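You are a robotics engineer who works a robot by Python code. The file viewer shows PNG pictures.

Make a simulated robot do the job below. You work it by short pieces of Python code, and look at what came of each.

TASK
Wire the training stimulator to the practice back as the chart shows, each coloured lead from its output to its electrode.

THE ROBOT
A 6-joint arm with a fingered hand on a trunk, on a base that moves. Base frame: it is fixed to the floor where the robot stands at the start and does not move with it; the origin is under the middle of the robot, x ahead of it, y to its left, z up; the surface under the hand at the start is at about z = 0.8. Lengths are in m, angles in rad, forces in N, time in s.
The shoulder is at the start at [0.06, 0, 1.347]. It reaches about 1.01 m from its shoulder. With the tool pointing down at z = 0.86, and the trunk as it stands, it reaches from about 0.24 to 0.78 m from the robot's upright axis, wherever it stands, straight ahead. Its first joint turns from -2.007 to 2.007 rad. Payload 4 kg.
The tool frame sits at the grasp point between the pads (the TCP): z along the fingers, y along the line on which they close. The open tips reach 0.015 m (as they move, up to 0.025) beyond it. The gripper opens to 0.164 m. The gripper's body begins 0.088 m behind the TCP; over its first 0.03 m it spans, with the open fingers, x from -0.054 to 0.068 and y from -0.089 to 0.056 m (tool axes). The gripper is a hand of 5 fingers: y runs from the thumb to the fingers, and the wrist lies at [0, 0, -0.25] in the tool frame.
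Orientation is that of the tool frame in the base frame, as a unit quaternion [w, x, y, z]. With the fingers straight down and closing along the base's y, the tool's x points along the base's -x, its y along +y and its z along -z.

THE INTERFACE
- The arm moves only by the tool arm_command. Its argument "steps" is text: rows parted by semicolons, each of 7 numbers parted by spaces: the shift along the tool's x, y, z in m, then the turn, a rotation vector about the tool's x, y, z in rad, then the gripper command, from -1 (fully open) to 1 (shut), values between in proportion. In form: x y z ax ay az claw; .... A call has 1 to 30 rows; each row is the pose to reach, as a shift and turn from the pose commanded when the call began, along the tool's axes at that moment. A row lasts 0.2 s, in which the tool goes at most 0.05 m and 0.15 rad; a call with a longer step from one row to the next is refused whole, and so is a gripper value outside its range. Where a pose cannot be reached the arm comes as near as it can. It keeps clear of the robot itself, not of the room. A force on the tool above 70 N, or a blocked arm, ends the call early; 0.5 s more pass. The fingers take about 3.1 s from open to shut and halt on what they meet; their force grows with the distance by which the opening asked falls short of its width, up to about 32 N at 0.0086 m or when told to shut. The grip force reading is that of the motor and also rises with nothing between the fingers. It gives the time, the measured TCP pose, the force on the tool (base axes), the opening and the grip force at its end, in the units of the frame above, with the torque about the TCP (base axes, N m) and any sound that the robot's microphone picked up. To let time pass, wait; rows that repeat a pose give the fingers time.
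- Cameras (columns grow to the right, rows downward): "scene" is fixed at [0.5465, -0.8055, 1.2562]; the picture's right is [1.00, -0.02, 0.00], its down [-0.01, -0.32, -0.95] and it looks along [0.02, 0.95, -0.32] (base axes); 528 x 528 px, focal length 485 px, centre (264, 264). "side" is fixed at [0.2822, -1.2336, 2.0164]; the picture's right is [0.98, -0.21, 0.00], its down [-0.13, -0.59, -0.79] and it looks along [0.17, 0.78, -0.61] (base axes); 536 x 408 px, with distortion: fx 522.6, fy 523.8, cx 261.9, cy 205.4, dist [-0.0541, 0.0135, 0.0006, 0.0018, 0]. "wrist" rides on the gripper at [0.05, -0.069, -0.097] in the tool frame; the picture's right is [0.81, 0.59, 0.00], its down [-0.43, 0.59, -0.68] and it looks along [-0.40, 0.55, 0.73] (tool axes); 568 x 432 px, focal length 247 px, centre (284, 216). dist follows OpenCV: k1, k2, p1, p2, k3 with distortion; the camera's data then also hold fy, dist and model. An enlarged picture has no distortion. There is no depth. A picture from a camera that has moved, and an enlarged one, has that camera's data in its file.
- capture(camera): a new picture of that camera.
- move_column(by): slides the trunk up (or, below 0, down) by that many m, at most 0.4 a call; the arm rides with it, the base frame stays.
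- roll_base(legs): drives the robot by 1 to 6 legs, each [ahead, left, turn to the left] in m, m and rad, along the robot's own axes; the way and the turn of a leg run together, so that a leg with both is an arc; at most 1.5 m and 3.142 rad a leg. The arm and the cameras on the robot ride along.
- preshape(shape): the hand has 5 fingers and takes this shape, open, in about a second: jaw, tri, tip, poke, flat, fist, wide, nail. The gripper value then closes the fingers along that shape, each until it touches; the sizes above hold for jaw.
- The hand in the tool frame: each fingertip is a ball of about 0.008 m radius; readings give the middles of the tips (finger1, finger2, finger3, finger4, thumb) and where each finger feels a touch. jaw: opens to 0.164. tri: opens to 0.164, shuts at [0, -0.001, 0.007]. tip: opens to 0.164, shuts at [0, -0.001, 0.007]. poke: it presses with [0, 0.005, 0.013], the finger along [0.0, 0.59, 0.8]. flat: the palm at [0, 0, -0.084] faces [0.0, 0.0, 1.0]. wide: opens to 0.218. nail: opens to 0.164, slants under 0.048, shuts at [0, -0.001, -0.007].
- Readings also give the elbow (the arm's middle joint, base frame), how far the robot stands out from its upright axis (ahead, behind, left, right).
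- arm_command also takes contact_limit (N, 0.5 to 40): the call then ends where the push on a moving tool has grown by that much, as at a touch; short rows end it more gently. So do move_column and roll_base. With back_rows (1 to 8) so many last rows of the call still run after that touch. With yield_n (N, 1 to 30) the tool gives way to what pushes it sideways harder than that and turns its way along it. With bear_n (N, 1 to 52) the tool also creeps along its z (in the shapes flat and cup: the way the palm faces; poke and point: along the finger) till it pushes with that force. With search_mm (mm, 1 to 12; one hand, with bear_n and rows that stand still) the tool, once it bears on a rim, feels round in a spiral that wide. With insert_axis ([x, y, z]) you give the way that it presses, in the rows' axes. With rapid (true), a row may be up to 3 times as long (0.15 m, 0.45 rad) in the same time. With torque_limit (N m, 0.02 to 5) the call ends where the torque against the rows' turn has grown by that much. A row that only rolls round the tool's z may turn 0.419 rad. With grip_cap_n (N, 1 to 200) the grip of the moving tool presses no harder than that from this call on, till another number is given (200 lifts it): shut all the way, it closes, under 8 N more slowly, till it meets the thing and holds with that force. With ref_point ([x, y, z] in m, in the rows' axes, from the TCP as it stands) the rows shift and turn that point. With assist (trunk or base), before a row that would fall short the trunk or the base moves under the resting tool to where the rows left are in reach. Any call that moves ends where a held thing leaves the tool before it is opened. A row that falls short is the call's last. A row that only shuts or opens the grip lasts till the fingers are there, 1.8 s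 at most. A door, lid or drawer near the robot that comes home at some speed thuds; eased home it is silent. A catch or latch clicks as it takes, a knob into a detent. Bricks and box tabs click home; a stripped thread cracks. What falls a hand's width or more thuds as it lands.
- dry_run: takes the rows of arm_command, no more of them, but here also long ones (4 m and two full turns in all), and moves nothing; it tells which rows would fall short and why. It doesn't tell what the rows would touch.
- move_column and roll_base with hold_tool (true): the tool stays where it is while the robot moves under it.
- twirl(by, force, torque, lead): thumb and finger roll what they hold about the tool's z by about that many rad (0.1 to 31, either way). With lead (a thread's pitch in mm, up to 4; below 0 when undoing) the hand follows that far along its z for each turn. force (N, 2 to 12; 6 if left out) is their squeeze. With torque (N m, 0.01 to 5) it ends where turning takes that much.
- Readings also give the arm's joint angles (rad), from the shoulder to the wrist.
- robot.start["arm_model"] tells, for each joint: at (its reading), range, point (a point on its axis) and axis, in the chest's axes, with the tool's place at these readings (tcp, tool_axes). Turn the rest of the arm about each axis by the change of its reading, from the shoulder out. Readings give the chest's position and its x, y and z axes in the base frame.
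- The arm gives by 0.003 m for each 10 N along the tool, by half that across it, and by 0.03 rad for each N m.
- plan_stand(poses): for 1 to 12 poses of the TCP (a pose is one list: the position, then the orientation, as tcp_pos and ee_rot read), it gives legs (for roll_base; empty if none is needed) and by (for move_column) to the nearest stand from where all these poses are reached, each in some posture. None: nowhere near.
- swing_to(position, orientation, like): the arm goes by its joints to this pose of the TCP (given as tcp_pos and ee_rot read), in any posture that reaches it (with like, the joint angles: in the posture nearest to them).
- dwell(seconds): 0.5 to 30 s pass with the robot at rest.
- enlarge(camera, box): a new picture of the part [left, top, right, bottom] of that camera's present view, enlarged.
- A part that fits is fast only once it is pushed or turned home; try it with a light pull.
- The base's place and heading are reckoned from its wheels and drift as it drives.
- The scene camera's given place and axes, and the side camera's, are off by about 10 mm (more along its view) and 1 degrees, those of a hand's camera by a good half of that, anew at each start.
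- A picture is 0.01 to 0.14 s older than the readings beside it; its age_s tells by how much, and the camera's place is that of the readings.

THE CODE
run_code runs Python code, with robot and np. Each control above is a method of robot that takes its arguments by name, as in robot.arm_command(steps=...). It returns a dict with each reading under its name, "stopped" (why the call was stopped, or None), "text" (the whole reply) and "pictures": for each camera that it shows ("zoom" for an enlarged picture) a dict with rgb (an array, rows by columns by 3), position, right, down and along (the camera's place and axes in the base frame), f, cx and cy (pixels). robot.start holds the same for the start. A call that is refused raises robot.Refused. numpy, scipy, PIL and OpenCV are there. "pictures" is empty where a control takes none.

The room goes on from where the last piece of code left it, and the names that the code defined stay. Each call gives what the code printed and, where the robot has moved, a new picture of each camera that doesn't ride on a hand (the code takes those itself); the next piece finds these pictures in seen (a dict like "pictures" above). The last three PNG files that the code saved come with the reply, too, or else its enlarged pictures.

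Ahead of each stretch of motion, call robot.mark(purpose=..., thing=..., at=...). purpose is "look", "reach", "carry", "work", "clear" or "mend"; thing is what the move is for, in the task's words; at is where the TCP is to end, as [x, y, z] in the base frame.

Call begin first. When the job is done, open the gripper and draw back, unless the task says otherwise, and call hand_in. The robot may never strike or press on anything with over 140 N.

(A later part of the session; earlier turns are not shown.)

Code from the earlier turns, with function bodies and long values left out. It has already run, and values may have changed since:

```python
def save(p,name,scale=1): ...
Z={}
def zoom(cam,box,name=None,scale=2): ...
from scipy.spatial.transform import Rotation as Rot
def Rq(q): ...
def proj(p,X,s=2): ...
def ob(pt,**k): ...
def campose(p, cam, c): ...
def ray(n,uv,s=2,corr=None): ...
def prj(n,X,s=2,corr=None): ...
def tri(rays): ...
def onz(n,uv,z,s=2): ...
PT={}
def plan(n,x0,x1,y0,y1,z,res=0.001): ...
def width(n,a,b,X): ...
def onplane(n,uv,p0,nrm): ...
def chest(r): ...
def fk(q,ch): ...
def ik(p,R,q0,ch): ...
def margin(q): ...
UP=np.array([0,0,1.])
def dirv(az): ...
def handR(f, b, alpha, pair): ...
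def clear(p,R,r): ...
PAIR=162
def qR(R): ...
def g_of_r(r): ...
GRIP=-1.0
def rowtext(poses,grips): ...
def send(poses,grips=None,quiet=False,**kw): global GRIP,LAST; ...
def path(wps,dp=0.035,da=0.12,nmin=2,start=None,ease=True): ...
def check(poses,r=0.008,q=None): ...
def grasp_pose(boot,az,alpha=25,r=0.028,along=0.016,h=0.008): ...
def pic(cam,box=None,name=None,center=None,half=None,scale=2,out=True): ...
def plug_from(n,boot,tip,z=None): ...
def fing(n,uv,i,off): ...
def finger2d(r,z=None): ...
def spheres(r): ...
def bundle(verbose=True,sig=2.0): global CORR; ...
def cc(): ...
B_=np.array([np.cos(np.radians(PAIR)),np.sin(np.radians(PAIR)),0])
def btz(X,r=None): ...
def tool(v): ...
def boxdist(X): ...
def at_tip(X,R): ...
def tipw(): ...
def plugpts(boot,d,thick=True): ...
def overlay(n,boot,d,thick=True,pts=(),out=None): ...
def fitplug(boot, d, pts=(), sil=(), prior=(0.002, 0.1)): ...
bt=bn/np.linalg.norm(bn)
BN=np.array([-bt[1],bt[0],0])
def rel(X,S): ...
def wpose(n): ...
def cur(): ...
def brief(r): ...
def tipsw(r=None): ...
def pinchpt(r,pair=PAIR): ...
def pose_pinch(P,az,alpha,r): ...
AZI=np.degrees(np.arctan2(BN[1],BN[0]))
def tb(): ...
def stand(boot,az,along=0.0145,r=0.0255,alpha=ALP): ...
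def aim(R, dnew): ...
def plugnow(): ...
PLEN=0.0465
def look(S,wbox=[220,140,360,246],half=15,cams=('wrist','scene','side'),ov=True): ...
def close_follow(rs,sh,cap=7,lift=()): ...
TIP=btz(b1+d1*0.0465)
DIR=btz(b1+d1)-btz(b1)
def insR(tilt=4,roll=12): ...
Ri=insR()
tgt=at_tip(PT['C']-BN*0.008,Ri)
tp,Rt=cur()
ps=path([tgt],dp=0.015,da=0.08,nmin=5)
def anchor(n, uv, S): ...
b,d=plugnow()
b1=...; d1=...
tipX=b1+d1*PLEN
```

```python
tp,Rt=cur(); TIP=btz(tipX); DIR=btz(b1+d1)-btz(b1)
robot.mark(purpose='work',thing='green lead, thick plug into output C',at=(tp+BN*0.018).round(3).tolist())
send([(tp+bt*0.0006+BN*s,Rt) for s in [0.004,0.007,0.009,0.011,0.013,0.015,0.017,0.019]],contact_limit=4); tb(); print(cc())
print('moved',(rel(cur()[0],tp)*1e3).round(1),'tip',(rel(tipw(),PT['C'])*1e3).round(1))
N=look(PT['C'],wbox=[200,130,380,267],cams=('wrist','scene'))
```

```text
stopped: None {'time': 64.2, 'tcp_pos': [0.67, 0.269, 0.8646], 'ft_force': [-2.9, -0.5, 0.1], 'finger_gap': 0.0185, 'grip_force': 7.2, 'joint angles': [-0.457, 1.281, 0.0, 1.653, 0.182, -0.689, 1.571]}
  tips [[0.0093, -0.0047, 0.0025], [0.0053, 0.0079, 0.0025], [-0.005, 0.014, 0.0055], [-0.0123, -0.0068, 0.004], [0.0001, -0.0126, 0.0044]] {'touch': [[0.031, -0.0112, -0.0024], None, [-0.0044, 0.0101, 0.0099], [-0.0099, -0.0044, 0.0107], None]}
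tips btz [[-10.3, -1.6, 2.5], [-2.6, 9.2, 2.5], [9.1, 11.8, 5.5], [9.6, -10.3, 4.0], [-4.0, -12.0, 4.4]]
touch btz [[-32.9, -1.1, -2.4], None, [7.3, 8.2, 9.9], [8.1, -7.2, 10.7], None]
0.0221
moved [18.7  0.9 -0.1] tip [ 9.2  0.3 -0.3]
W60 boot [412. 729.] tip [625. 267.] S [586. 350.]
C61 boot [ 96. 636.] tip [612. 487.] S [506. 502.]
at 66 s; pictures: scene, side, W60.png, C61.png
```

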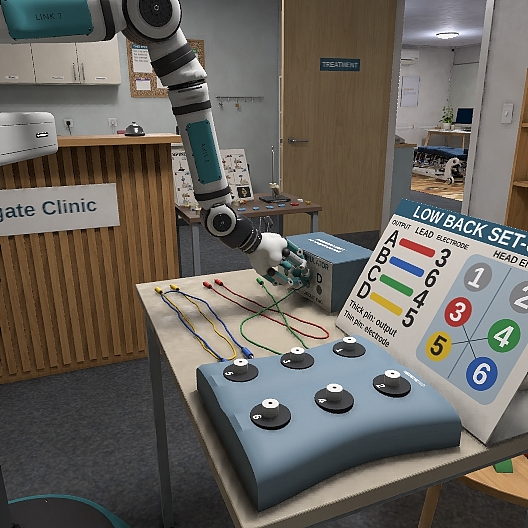

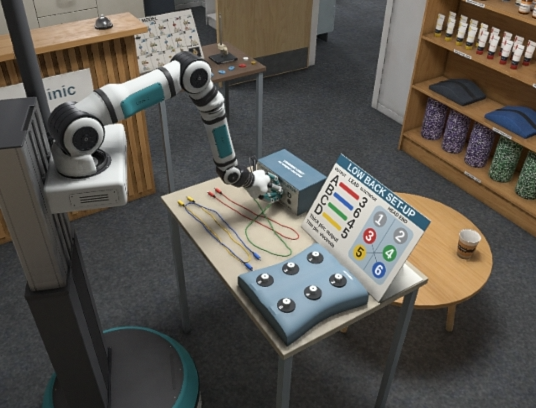

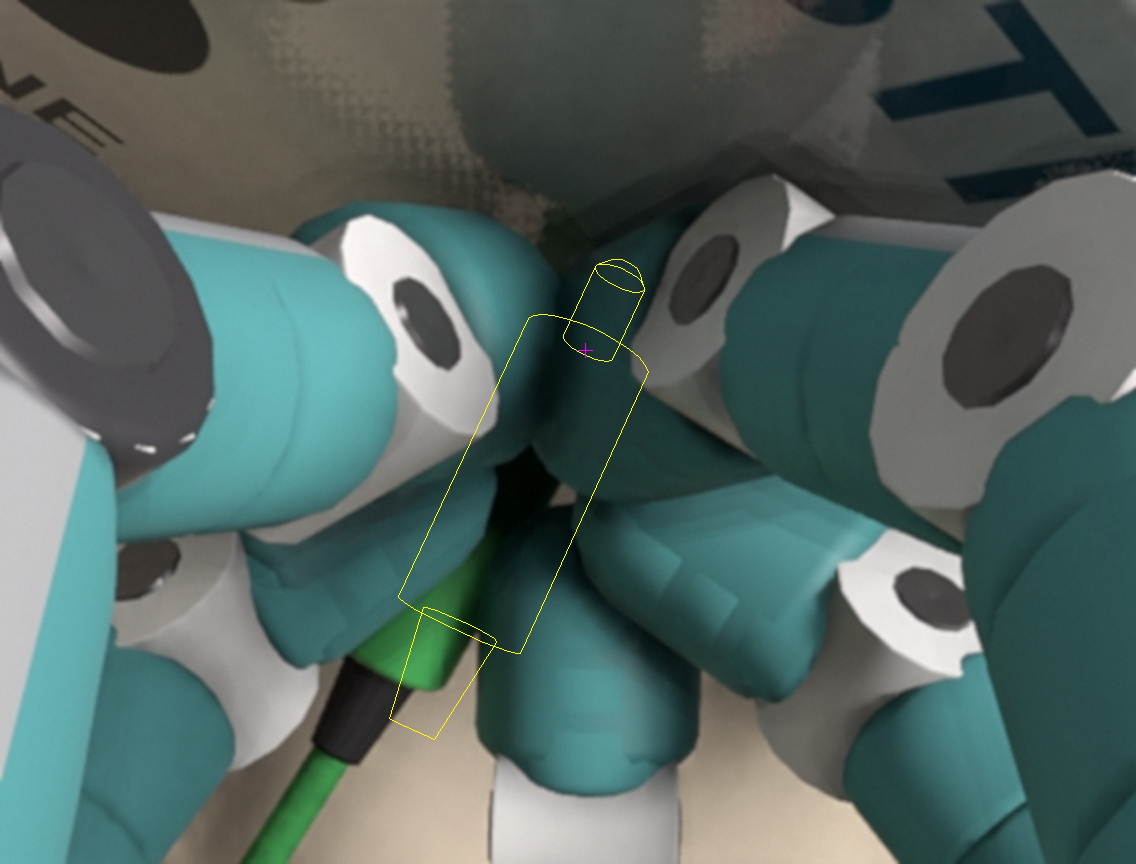

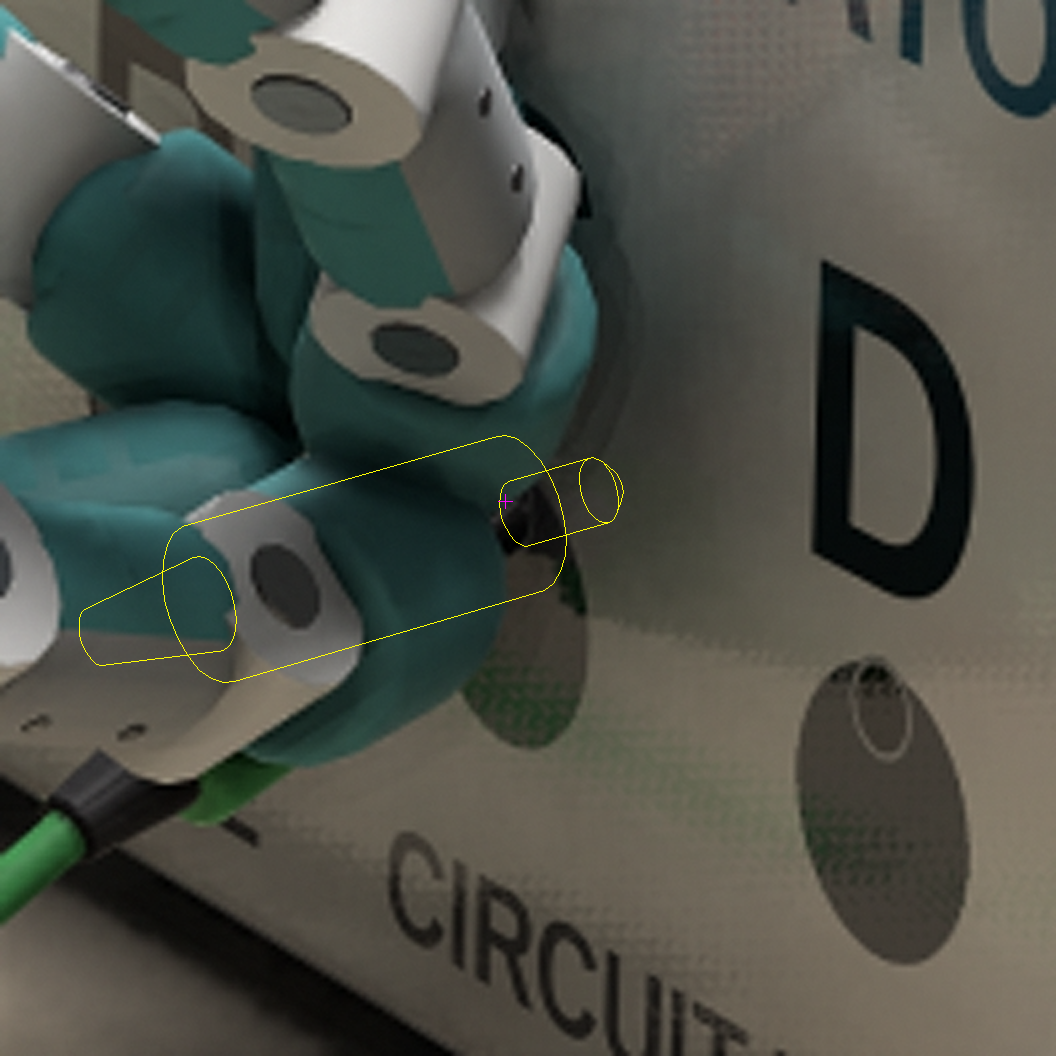

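```python
P=PT['C']-BN*0.046+bt*0.027; P[2]=0.8095; print(P)
tp,Rt=cur()
def pose_b(P,az,alpha,b,z=0.0045):
    R=handR(dirv(az),-UP,alpha,PAIR); return (P-R@tool([b,0,z]),R)
w1=(tp-BN*0.014-UP*0.002,Rt); w2=pose_b(P+UP*0.025-BN*0.002,AZI,46,0.0095); w3=pose_b(P+UP*0.012,AZI,46,0.0095)
ps=path([w1,w2,w3],dp=0.011,da=0.07); check(ps,0.012)
robot.mark(purpose='mend',thing='green lead, thick plug',at=pose_b(P,AZI,46,0.0095)[0].round(3).tolist())
send(ps); tb()
tp,Rt=cur()
send([(tp-UP*d,Rt) for d in [0.003,0.006,0.008,0.010,0.012]],contact_limit=3); tb(); print(tipsw()[2:4])
n=pic('wrist',box=[190,140,380,284])
n=pic('scene',center=P+UP*0.01,half=22)
```

```text
[0.65761845 0.22959794 0.8095    ]
rows 8 joint margin 0.70 max step 0.10 err 0.0000 box 0.0031 table 0.0119 [-0.34  1.31  0.    1.63 -0.14 -0.57  1.92]
stopped: None {'time': 68.6, 'tcp_pos': [0.6609, 0.2313, 0.8342], 'ft_force': [-0.8, -0.2, 0.1], 'finger_gap': 0.0124, 'grip_force': 0.1, 'joint angles': [-0.34, 1.304, 0.0, 1.642, -0.119, -0.581, 1.906]}
  tips [[0.0139, -0.0034, 0.0058], [0.0081, 0.0111, 0.0069], [-0.0077, 0.0115, 0.0073], [-0.0126, -0.0042, 0.0056], [0.0001, -0.0141, 0.0065]] {}
tips btz [[-14.3, 1.1, 5.8], [-4.3, 13.1, 6.9], [10.9, 8.6, 7.3], [10.7, -7.9, 5.6], [-4.5, -13.4, 6.5]]
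stopped: None {'time': 70.1, 'tcp_pos': [0.6612, 0.2306, 0.8203], 'ft_force': [0.2, 0.1, -1.3], 'finger_gap': 0.0125, 'grip_force': 0.0, 'joint angles': [-0.34, 1.335, 0.0, 1.613, -0.12, -0.585, 1.906]}
  tips [[0.0139, -0.0034, 0.0058], [0.0081, 0.0111, 0.0069], [-0.0077, 0.0115, 0.0073], [-0.0126, -0.0042, 0.0056], [0.0001, -0.0141, 0.0065]] {}
tips btz [[-14.3, 1.1, 5.8], [-4.3, 13.1, 6.9], [10.9, 8.6, 7.3], [10.7, -7.9, 5.6], [-4.5, -13.4, 6.5]]
[[0.66499983 0.22158964 0.8099206 ]
 [0.65694968 0.23598049 0.81114072]]
at 70 s; pictures: scene, side, W62.png, C63.png
```

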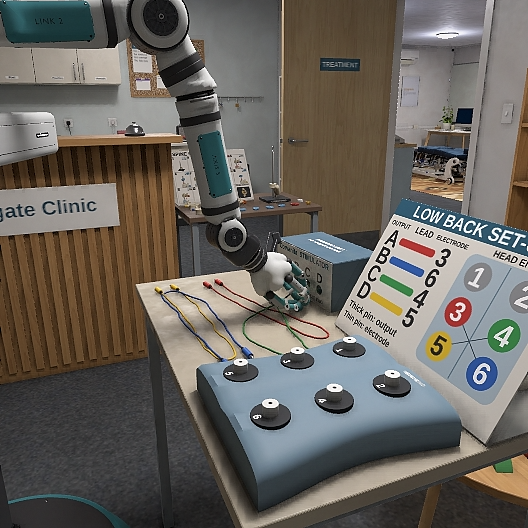

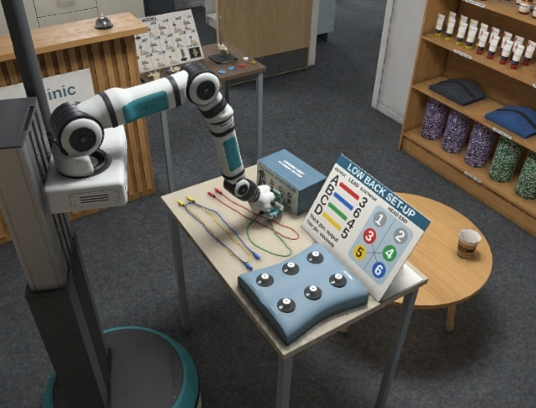

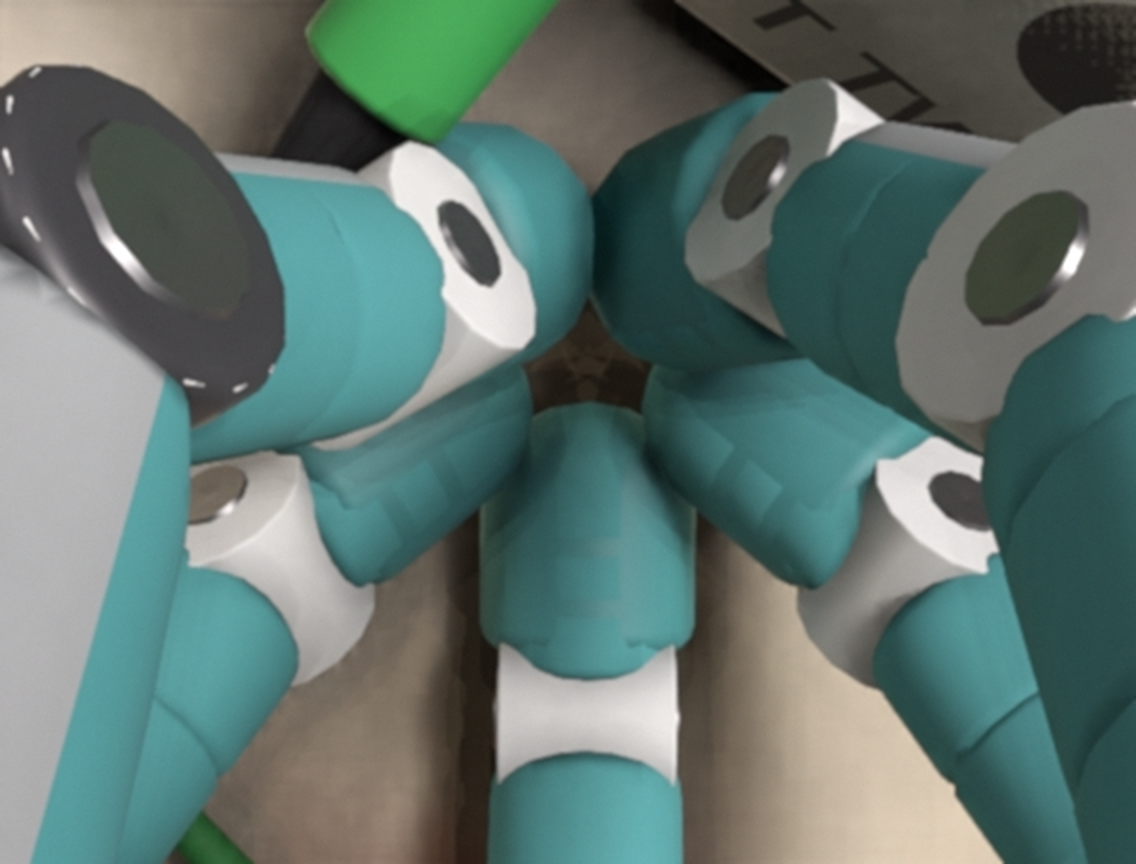

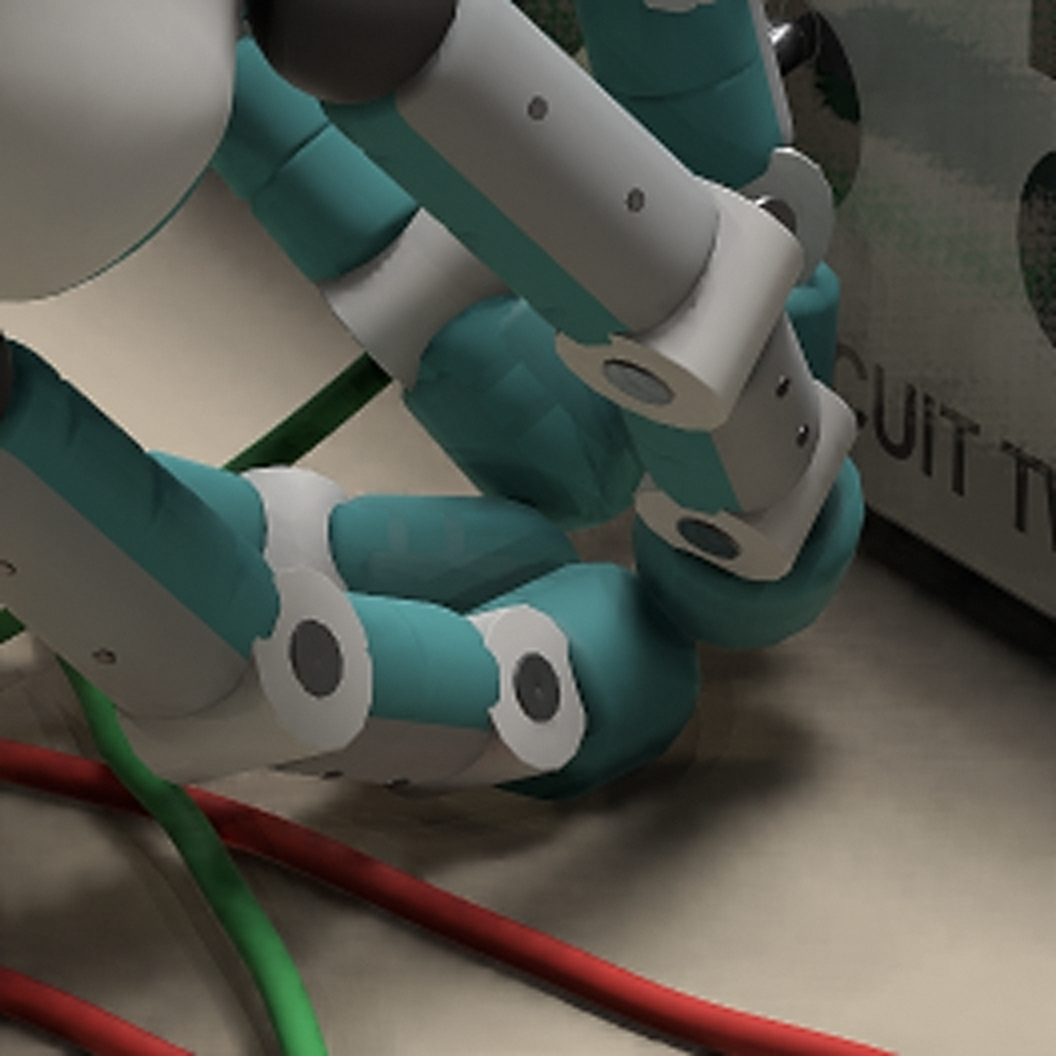

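```python
n=pic('wrist'); print(n,prj(n,PT['C']))
n=pic('wrist',box=[200,30,400,182]); print(n,prj(n,PT['C']))
n=pic('side',center=PT['C']-BN*0.03-UP*0.015,half=22); print(n,prj(n,PT['C']))
```

```text
W64 [614.47778912 171.66589599]
W65 [609.21270176 317.36275308]
S66 [693.78267414 256.10351019]
at 70 s; pictures: W64.png, W65.png, S66.png
```

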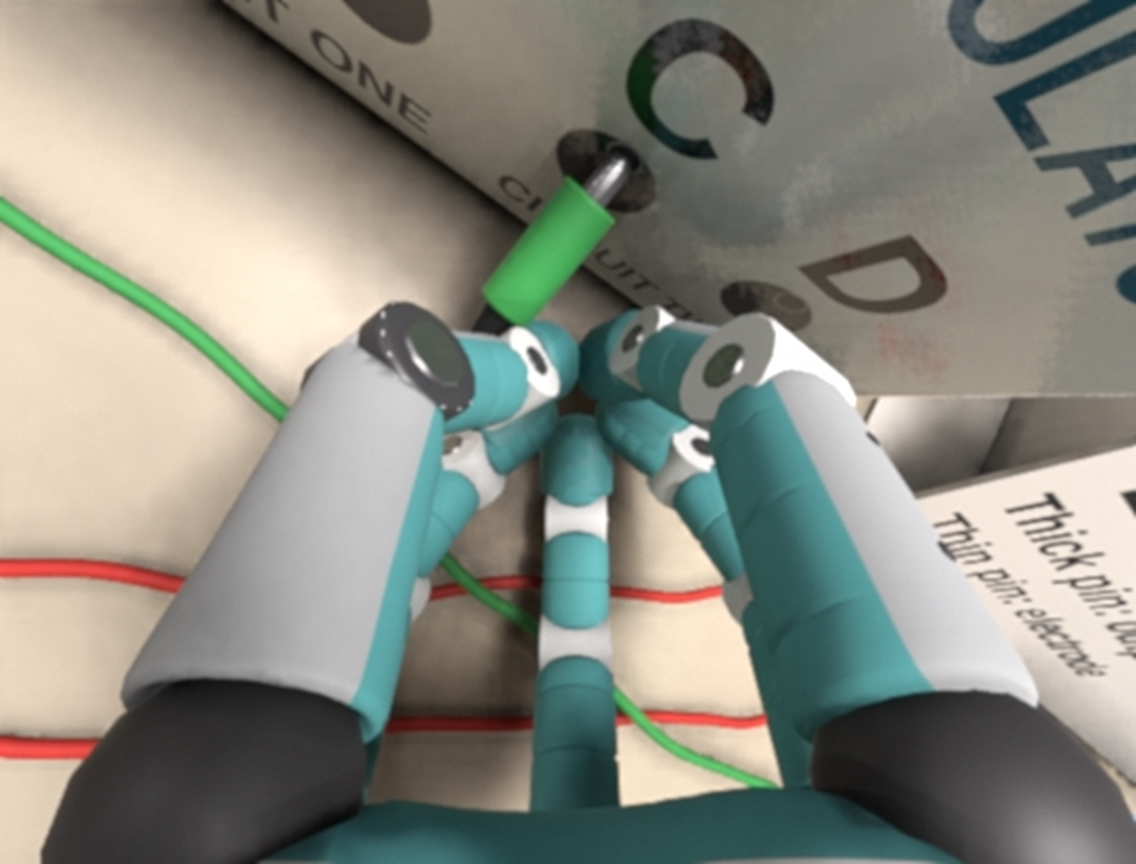

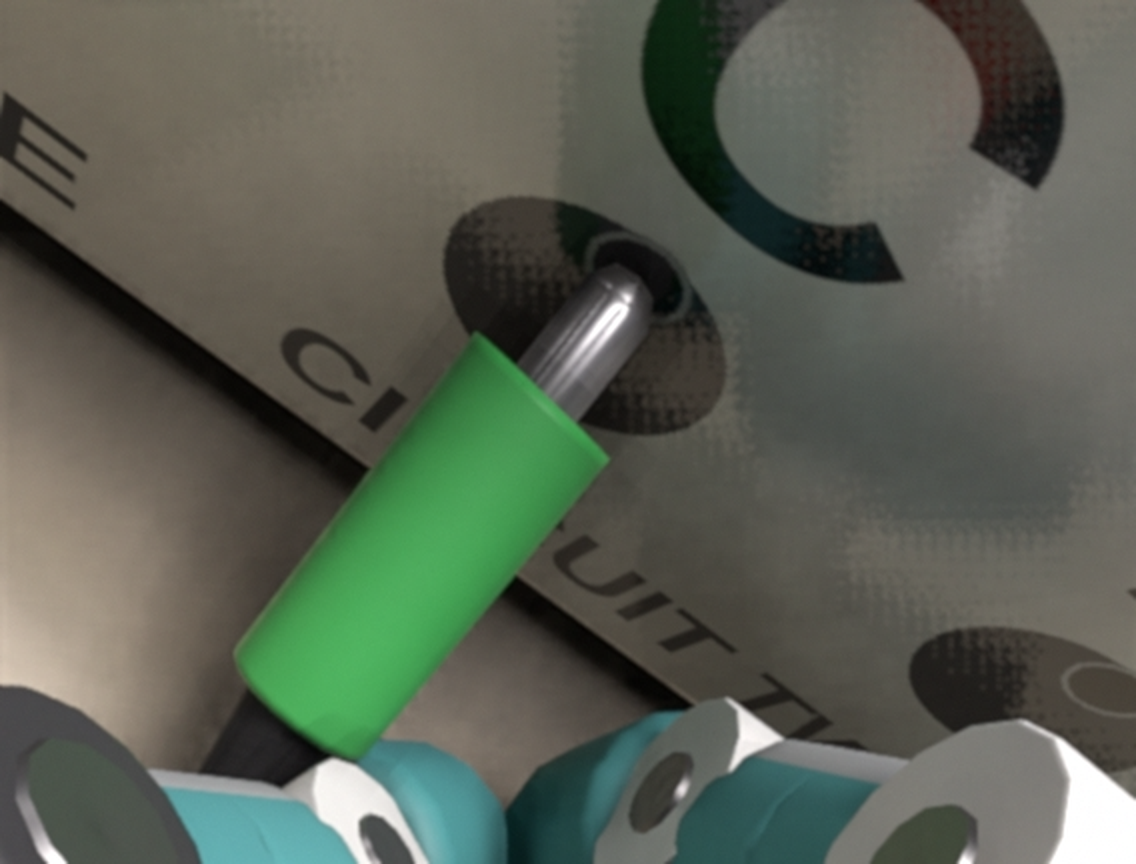

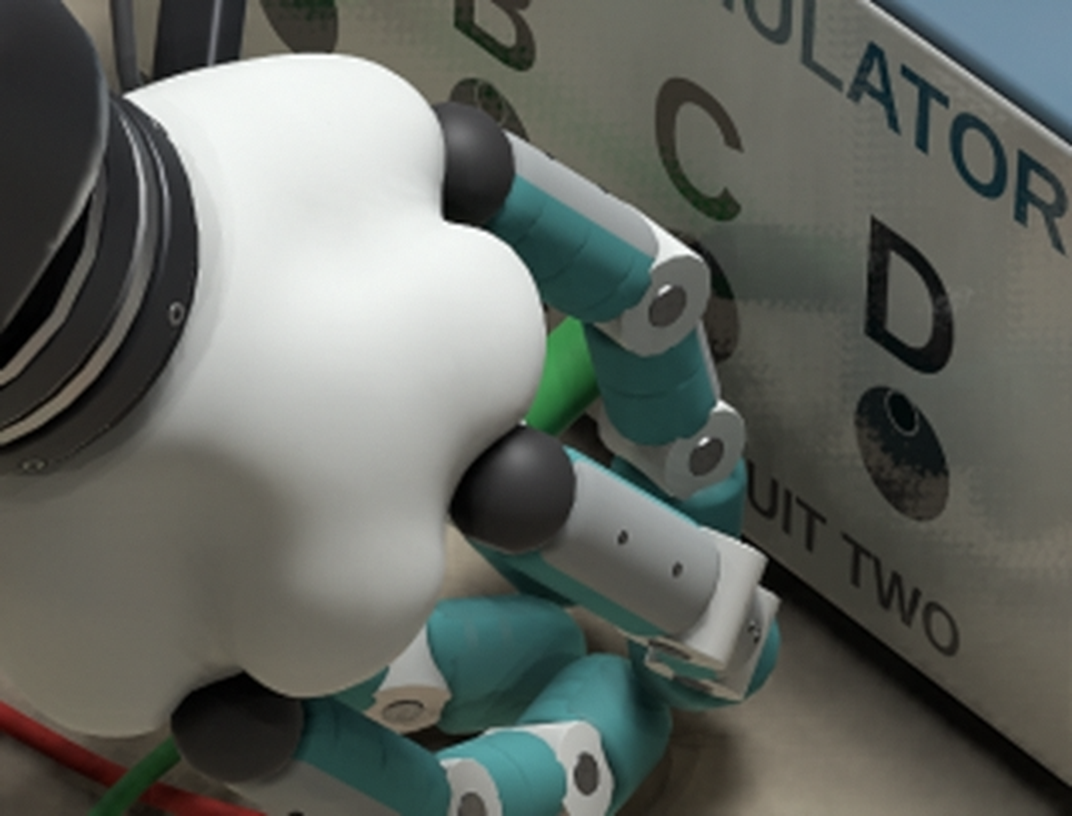

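```python
anchor('W65',(638,277),PT['C']); anchor('W64',(623,158),PT['C'])
d=BN*np.cos(.45)+UP*np.sin(.45)
b1,d1=fitplug(PT['C']-d*0.046,d,pts=[('W65',(628,280),0.0462),('W65',(541,398),0.038),('W65',(297,706),0.0102)],sil=[('W65',(470,342),.006),('W65',(602,468),.006),('W65',(243,648),.006),('W65',(370,745),.006),('S66',(560,325),.006),('S66',(585,405),.006),('S66',(548,432),.006),('C63',(780,28),.0025),('C63',(790,70),.0025)],prior=(0.005,0.2))
print('tip',(rel(b1+d1*PLEN,PT['C'])*1e3).round(1),'boot',(rel(b1,PT['C'])*1e3).round(1),rel(d1,0).round(3))
overlay('W65',b1,d1); overlay('S66',b1,d1)
for u in [(380,365),(235,468),(5,622)]:
    print((rel(onplane('C63',u,b1,bt),PT['C'])*1e3).round(0))
print('tcp',(rel(cur()[0],PT['C'])*1e3).round(0),(rel(tipsw().T.T[3],PT['C'])*1e3).round(0))
```

```text
anchor [-2.1 -1.  -1.8]
anchor [-1.9 -1.1 -1.6]
res [-0.4 -1.3 -0.4  1.6  0.5  1.1 -0.8 -0.8 -0.3 -0.5  0.3 -2.  -1.7 -1.2
  0.6 -1.6 -2.2 -2.8 -0.2  0.5 -0.4  0.5 -0.1]
tip [ 0.2  0.1 -1.1] boot [-40.9  -4.6 -22.5] [0.883 0.101 0.459]
[-45.  -5. -29.]
[-62.  -5. -37.]
[-88.  -5. -48.]
tcp [-40.  29. -32.] [-44.  21. -43.]
at 70 s; pictures: W65_o.png, S66_o.png
```

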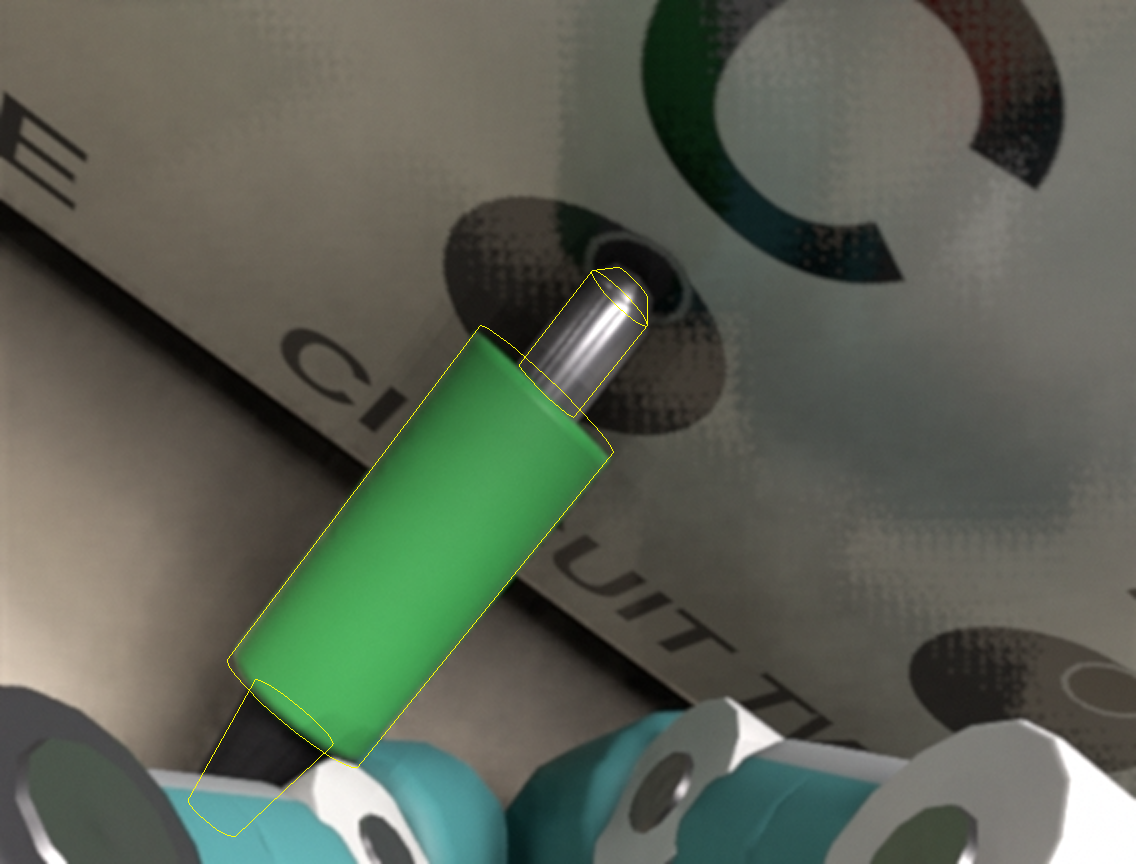

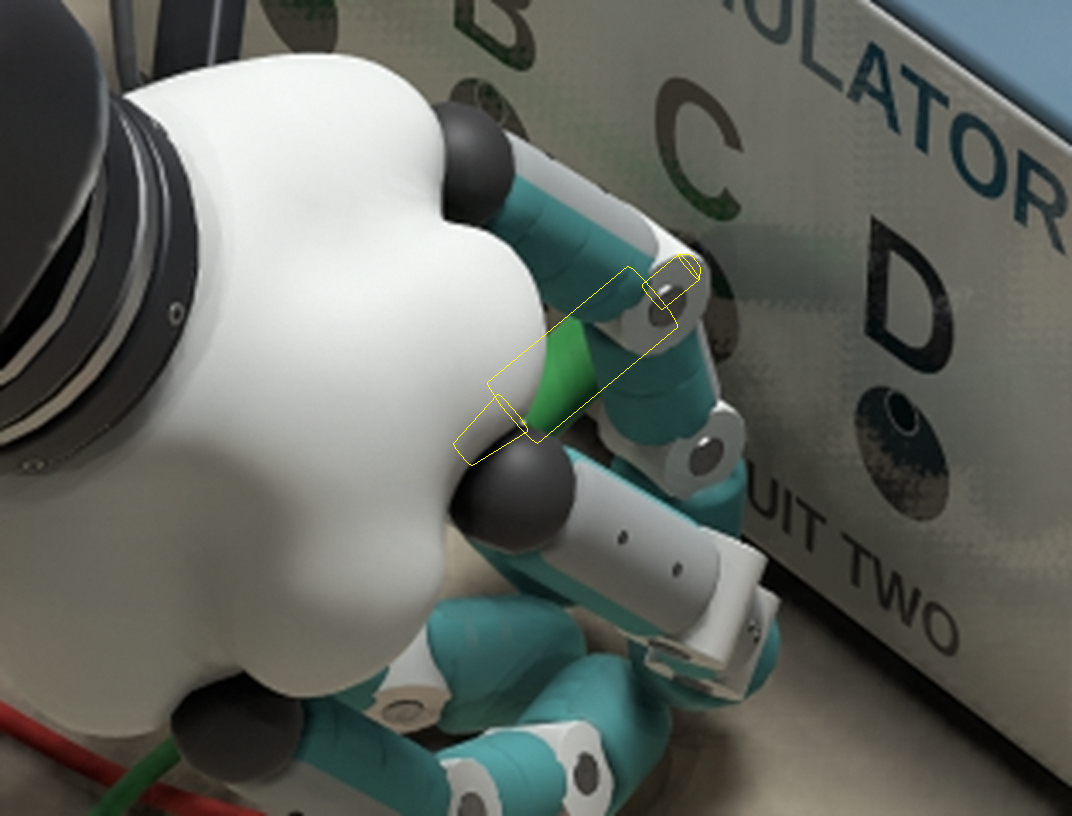

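```python
GB,GD=b1.copy(),d1.copy()
azp=np.degrees(np.arctan2(GD[1],GD[0])); print(azp)
Rc=handR(dirv(AZI-3),-UP,24,PAIR)
def ring(P,R,z=0.006): return (P-R[:,2]*z,R)
Pc=GB+GD*0.0215+UP*0.002
tp,Rt=cur()
w1=(tp+bt*0.014-BN*0.006+UP*0.002,Rt)
w2=ring(Pc-BN*0.036+bt*0.030+UP*0.016,handR(dirv(AZI),-UP,35,PAIR))
w3=ring(Pc-dirv(AZI-3)*0.026+UP*0.020,Rc)
ps=path([w1,w2,w3],dp=0.012,da=0.08); n=len(ps)
gs=[GRIP]*(n-5)+[g_of_r(r) for r in [0.017,0.021,0.025,0.027,0.027]]
check(ps,0.02); print(clear(*ring(Pc,Rc),0.027))
robot.mark(purpose='mend',thing='green lead, thick plug',at=ring(Pc,Rc)[0].round(3).tolist())
send(ps+[ps[-1]],gs+[gs[-1]],grip_cap_n=12); tb()
n=pic('wrist',box=[170,110,400,285]); print(n,prj(n,PT['C']),prj(n,GB))
n=pic('scene',center=GB+GD*0.015,half=22); print(n,prj(n,GB))
```

```text
19.206313189366977
rows 10 joint margin 0.29 max step 0.09 err 0.0000 box 0.0143 table -0.0009 [-0.43  1.39  0.    1.73  0.03 -1.13  1.88]
(np.float64(0.0044), [0.026, -0.008, 0.005], np.float64(0.0083))
stopped: None {'time': 72.6, 'tcp_pos': [0.6351, 0.2554, 0.865], 'ft_force': [0.8, -0.4, -0.3], 'finger_gap': 0.0403, 'grip_force': 0.0, 'joint angles': [-0.426, 1.391, 0.0, 1.735, 0.026, -1.138, 1.89]}
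  tips [[0.0266, -0.0082, 0.0058], [0.0159, 0.0219, 0.0064], [-0.0157, 0.0223, 0.006], [-0.0261, -0.0077, 0.0057], [-0.0003, -0.0273, 0.0067]] {}
tips btz [[-27.8, 0.4, 5.8], [-8.4, 25.7, 6.4], [21.8, 16.4, 6.0], [22.4, -15.4, 5.7], [-8.2, -26.1, 6.7]]
W67 [656.95505724 185.29935568] [473.02868499 487.00440382]
C68 [395.40030601 607.2536676 ]
at 73 s; pictures: scene, side, W67.png, C68.png
```

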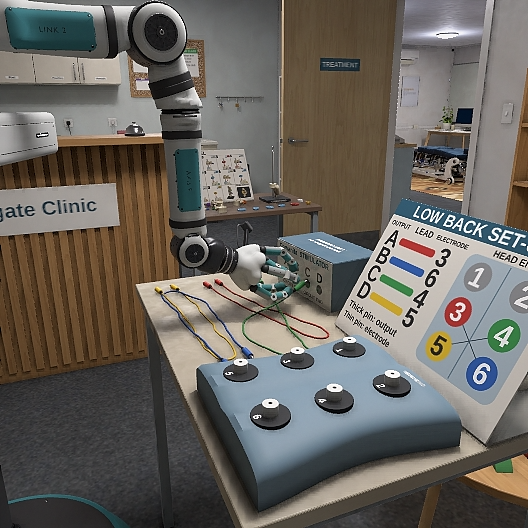

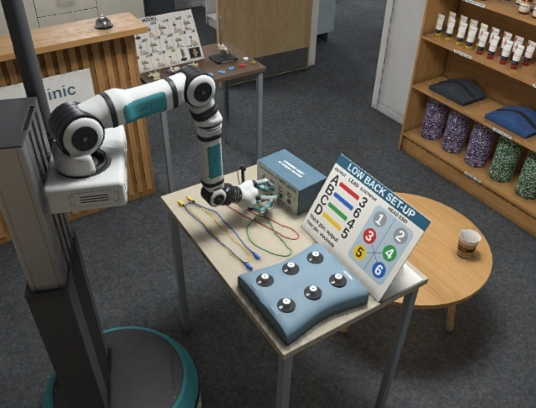

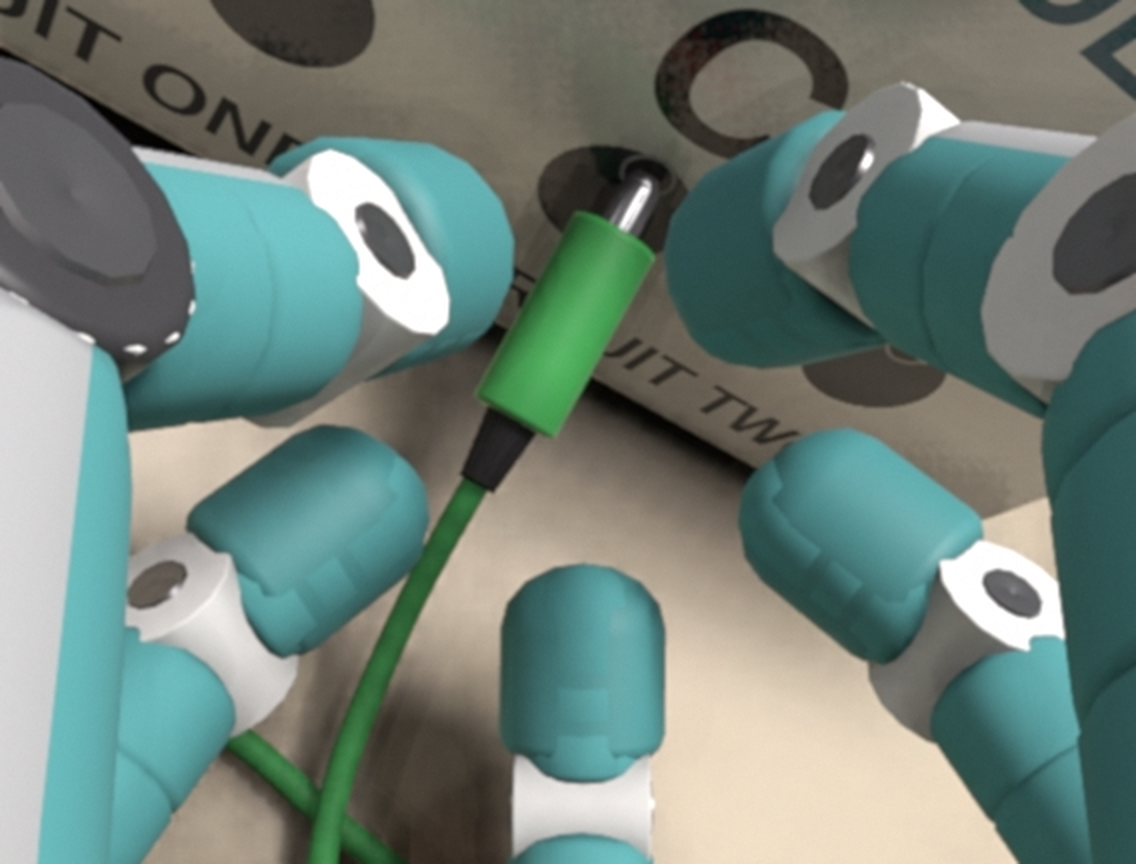

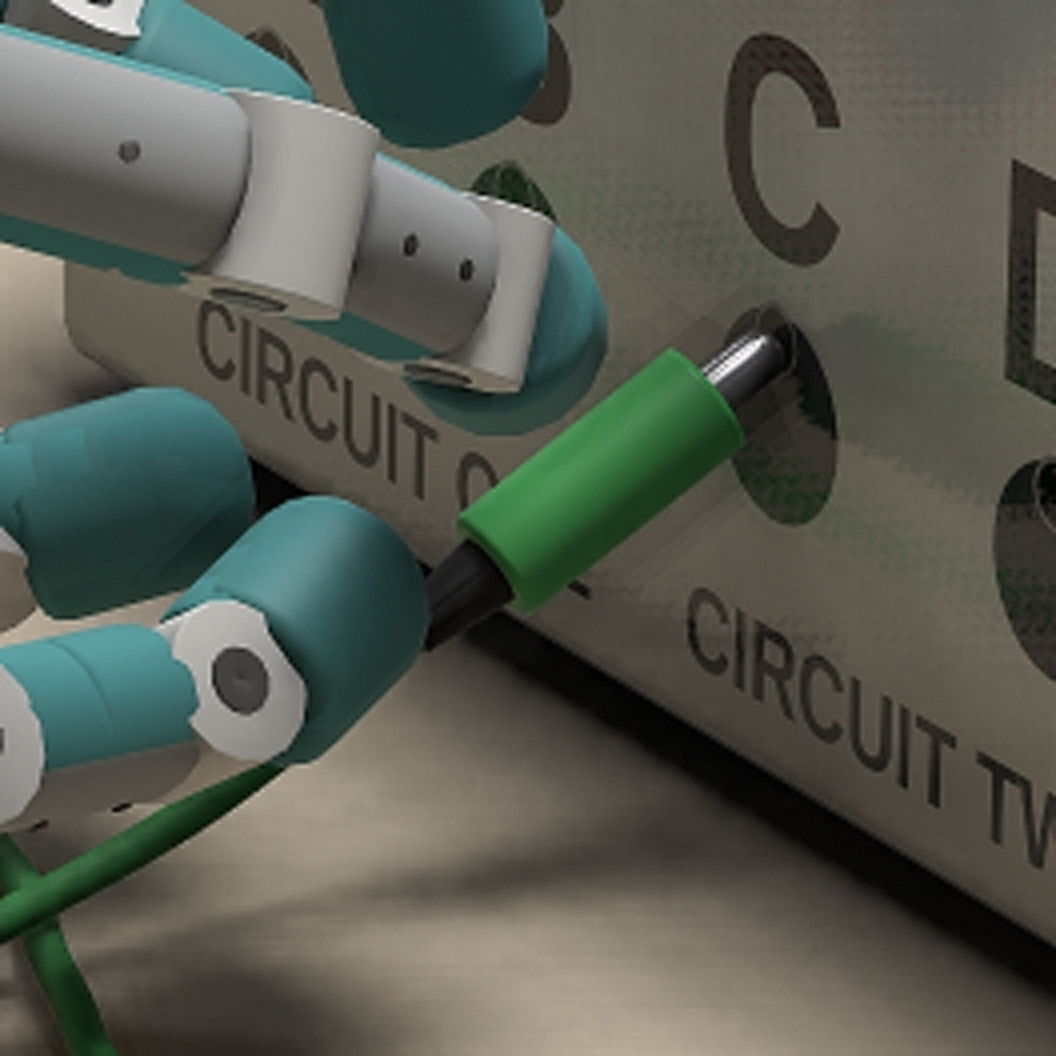

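```python
sh=anchor('W67',(645,175),PT['C'])
b1,d1=fitplug(GB,GD,pts=[('W67',(643,178),0.0462),('W67',(478,483),0.0003),('C68',(778,346),0.0462)],sil=[('W67',(572,220),.006),('W67',(650,265),.006),('W67',(481,390),.006),('W67',(558,428),.006),('C68',(660,355),.006),('C68',(465,514),.006),('C68',(738,448),.006),('C68',(535,606),.006)],prior=(0.005,0.2))
print('tip',(rel(b1+d1*PLEN,PT['C'])*1e3).round(1),'boot',(rel(b1,PT['C'])*1e3).round(1),rel(d1,0).round(3))
GB,GD=b1.copy(),d1.copy()
# the hand's true place, from the scene camera: finger 3's ball
tw=tipsw(); print(prj('C68',tw).round(0),prj('C68',tw+sh).round(0))
tp,Rt=cur(); tpt=tp+sh
Pc=GB+GD*0.021+UP*0.002
delta=ring(Pc,Rt)[0]-tpt; print((rel(delta,0)*1e3).round(1))
f=dirv(AZI-3)
lat=delta-f*(delta@f)-UP*delta[2]
ps=path([(tp+lat+f*(delta@f)*0.35+UP*delta[2]*0.55,Rt),(tp+delta,Rt)],dp=0.006)
send(ps,contact_limit=2); tb()
n=pic('wrist',box=[170,110,400,285]); print(n,prj(n,PT['C']),prj(n,GB))
n=pic('scene',center=GB+GD*0.015,half=22); print(n,prj(n,GB))
```

```text
anchor [ 0.2 -2.   0.3]
res [ 0.4 -0.9  0.4  0.3 -0.3  0.3 -1.2  0.4  0.6 -0.7  0.1 -1.7 -1.6  0.6
 -1.7 -0.6 -1.4  0.2 -0.3 -0.  -0.3 -0.2]
tip [-0.1  0.3 -0.1] boot [-40.2  -1.5 -23.4] [0.864 0.039 0.502]
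[[436.  76.]
 [490. 341.]
 [323. 597.]
 [169. 496.]
 [243. 183.]] [[440.  79.]
 [495. 346.]
 [328. 601.]
 [173. 501.]
 [247. 187.]]
[ 27.1   2.6 -18.2]
stopped: None {'time': 74.6, 'tcp_pos': [0.6617, 0.2654, 0.8466], 'ft_force': [0.0, -0.2, 0.1], 'finger_gap': 0.0402, 'grip_force': 0.1, 'joint angles': [-0.419, 1.454, 0.0, 1.606, 0.021, -1.072, 1.888]}
  tips [[0.0266, -0.0082, 0.0058], [0.0159, 0.0219, 0.0064], [-0.0157, 0.0223, 0.006], [-0.0261, -0.0077, 0.0057], [-0.0003, -0.0273, 0.0067]] {}
tips btz [[-27.8, 0.4, 5.8], [-8.4, 25.7, 6.4], [21.8, 16.4, 6.0], [22.4, -15.4, 5.7], [-8.2, -26.1, 6.7]]
W69 [688.20514171 275.24954979] [487.64017878 647.60034579]
C70 [416.68790139 625.19313476]
at 75 s; pictures: scene, side, W69.png, C70.png
```

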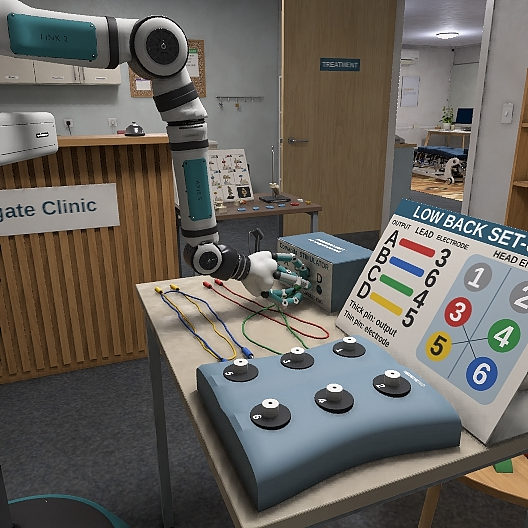

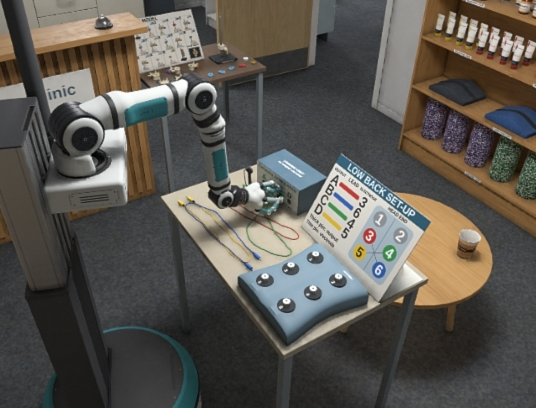

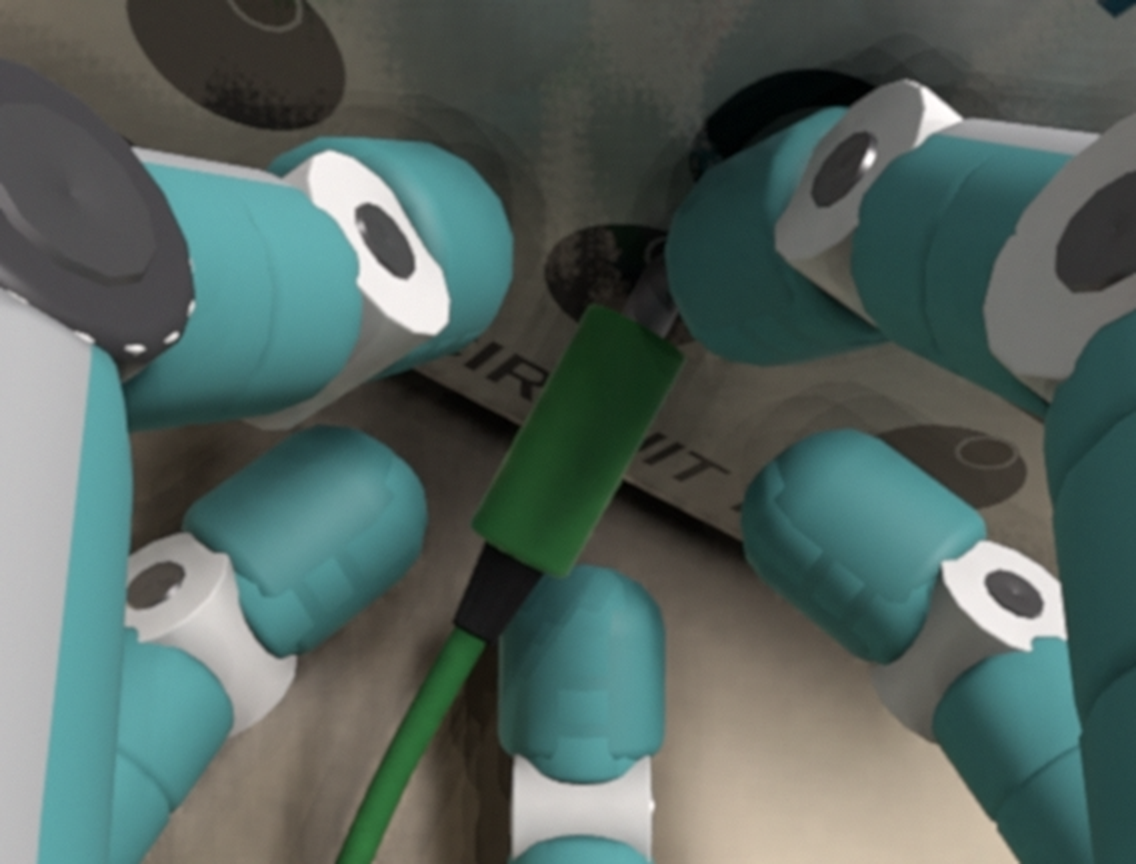

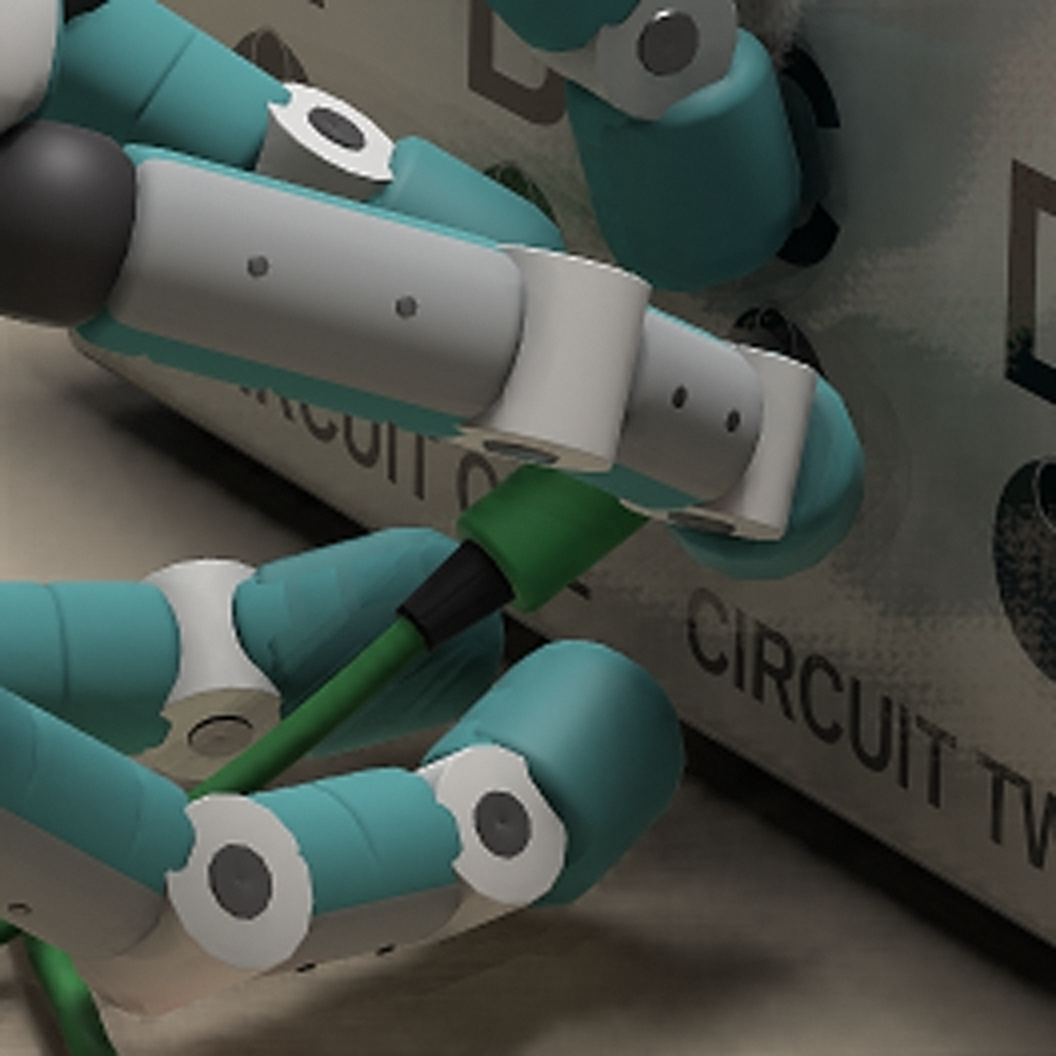

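```python
tp,Rt=cur()
up=[0.002,0.005,0.008,0.010,0.0105,0.0105,0.0105,0.0105]; rs=[0.026,0.0235,0.0205,0.0175,0.0145,0.011,0.008,0.008]
send([(tp+UP*u-BN*0.003*u/0.0105,Rt) for u in up],[g_of_r(r) for r in rs],grip_cap_n=15); tb()
n=pic('wrist',box=[170,110,400,285]); print(n,prj(n,PT['C']))
n=pic('scene',center=PT['C']-BN*0.02,half=18); print(n)
n=pic('side',center=PT['C']-BN*0.02,half=18); print(n)
```

```text
stopped: None {'time': 90.8, 'tcp_pos': [0.659, 0.2624, 0.8573], 'ft_force': [-1.4, -0.8, 0.2], 'finger_gap': 0.025, 'grip_force': 15.7, 'joint angles': [-0.421, 1.422, 0.0, 1.646, 0.023, -1.077, 1.888]}
  tips [[0.0081, -0.0023, 0.0], [0.0052, 0.0081, 0.0004], [-0.0054, 0.0126, 0.0033], [-0.0123, -0.0074, 0.0027], [0.0, -0.0122, 0.0023]] {'mean force': [-1.36, -0.58, -1.02], 'touch': [None, None, [-0.0042, 0.0092, 0.0019], [-0.008, -0.0042, 0.0014], None]}
tips btz [[-8.4, 0.3, 0.0], [-2.4, 9.3, 0.4], [9.0, 10.3, 3.3], [9.4, -10.8, 2.7], [-3.8, -11.6, 2.3]]
touch btz [None, None, [6.8, 7.5, 1.9], [6.3, -6.5, 1.4], None]
W71 [646.24669549 296.18576798]
C72
S73
at 93 s; pictures: scene, side, W71.png, C72.png, S73.png
```

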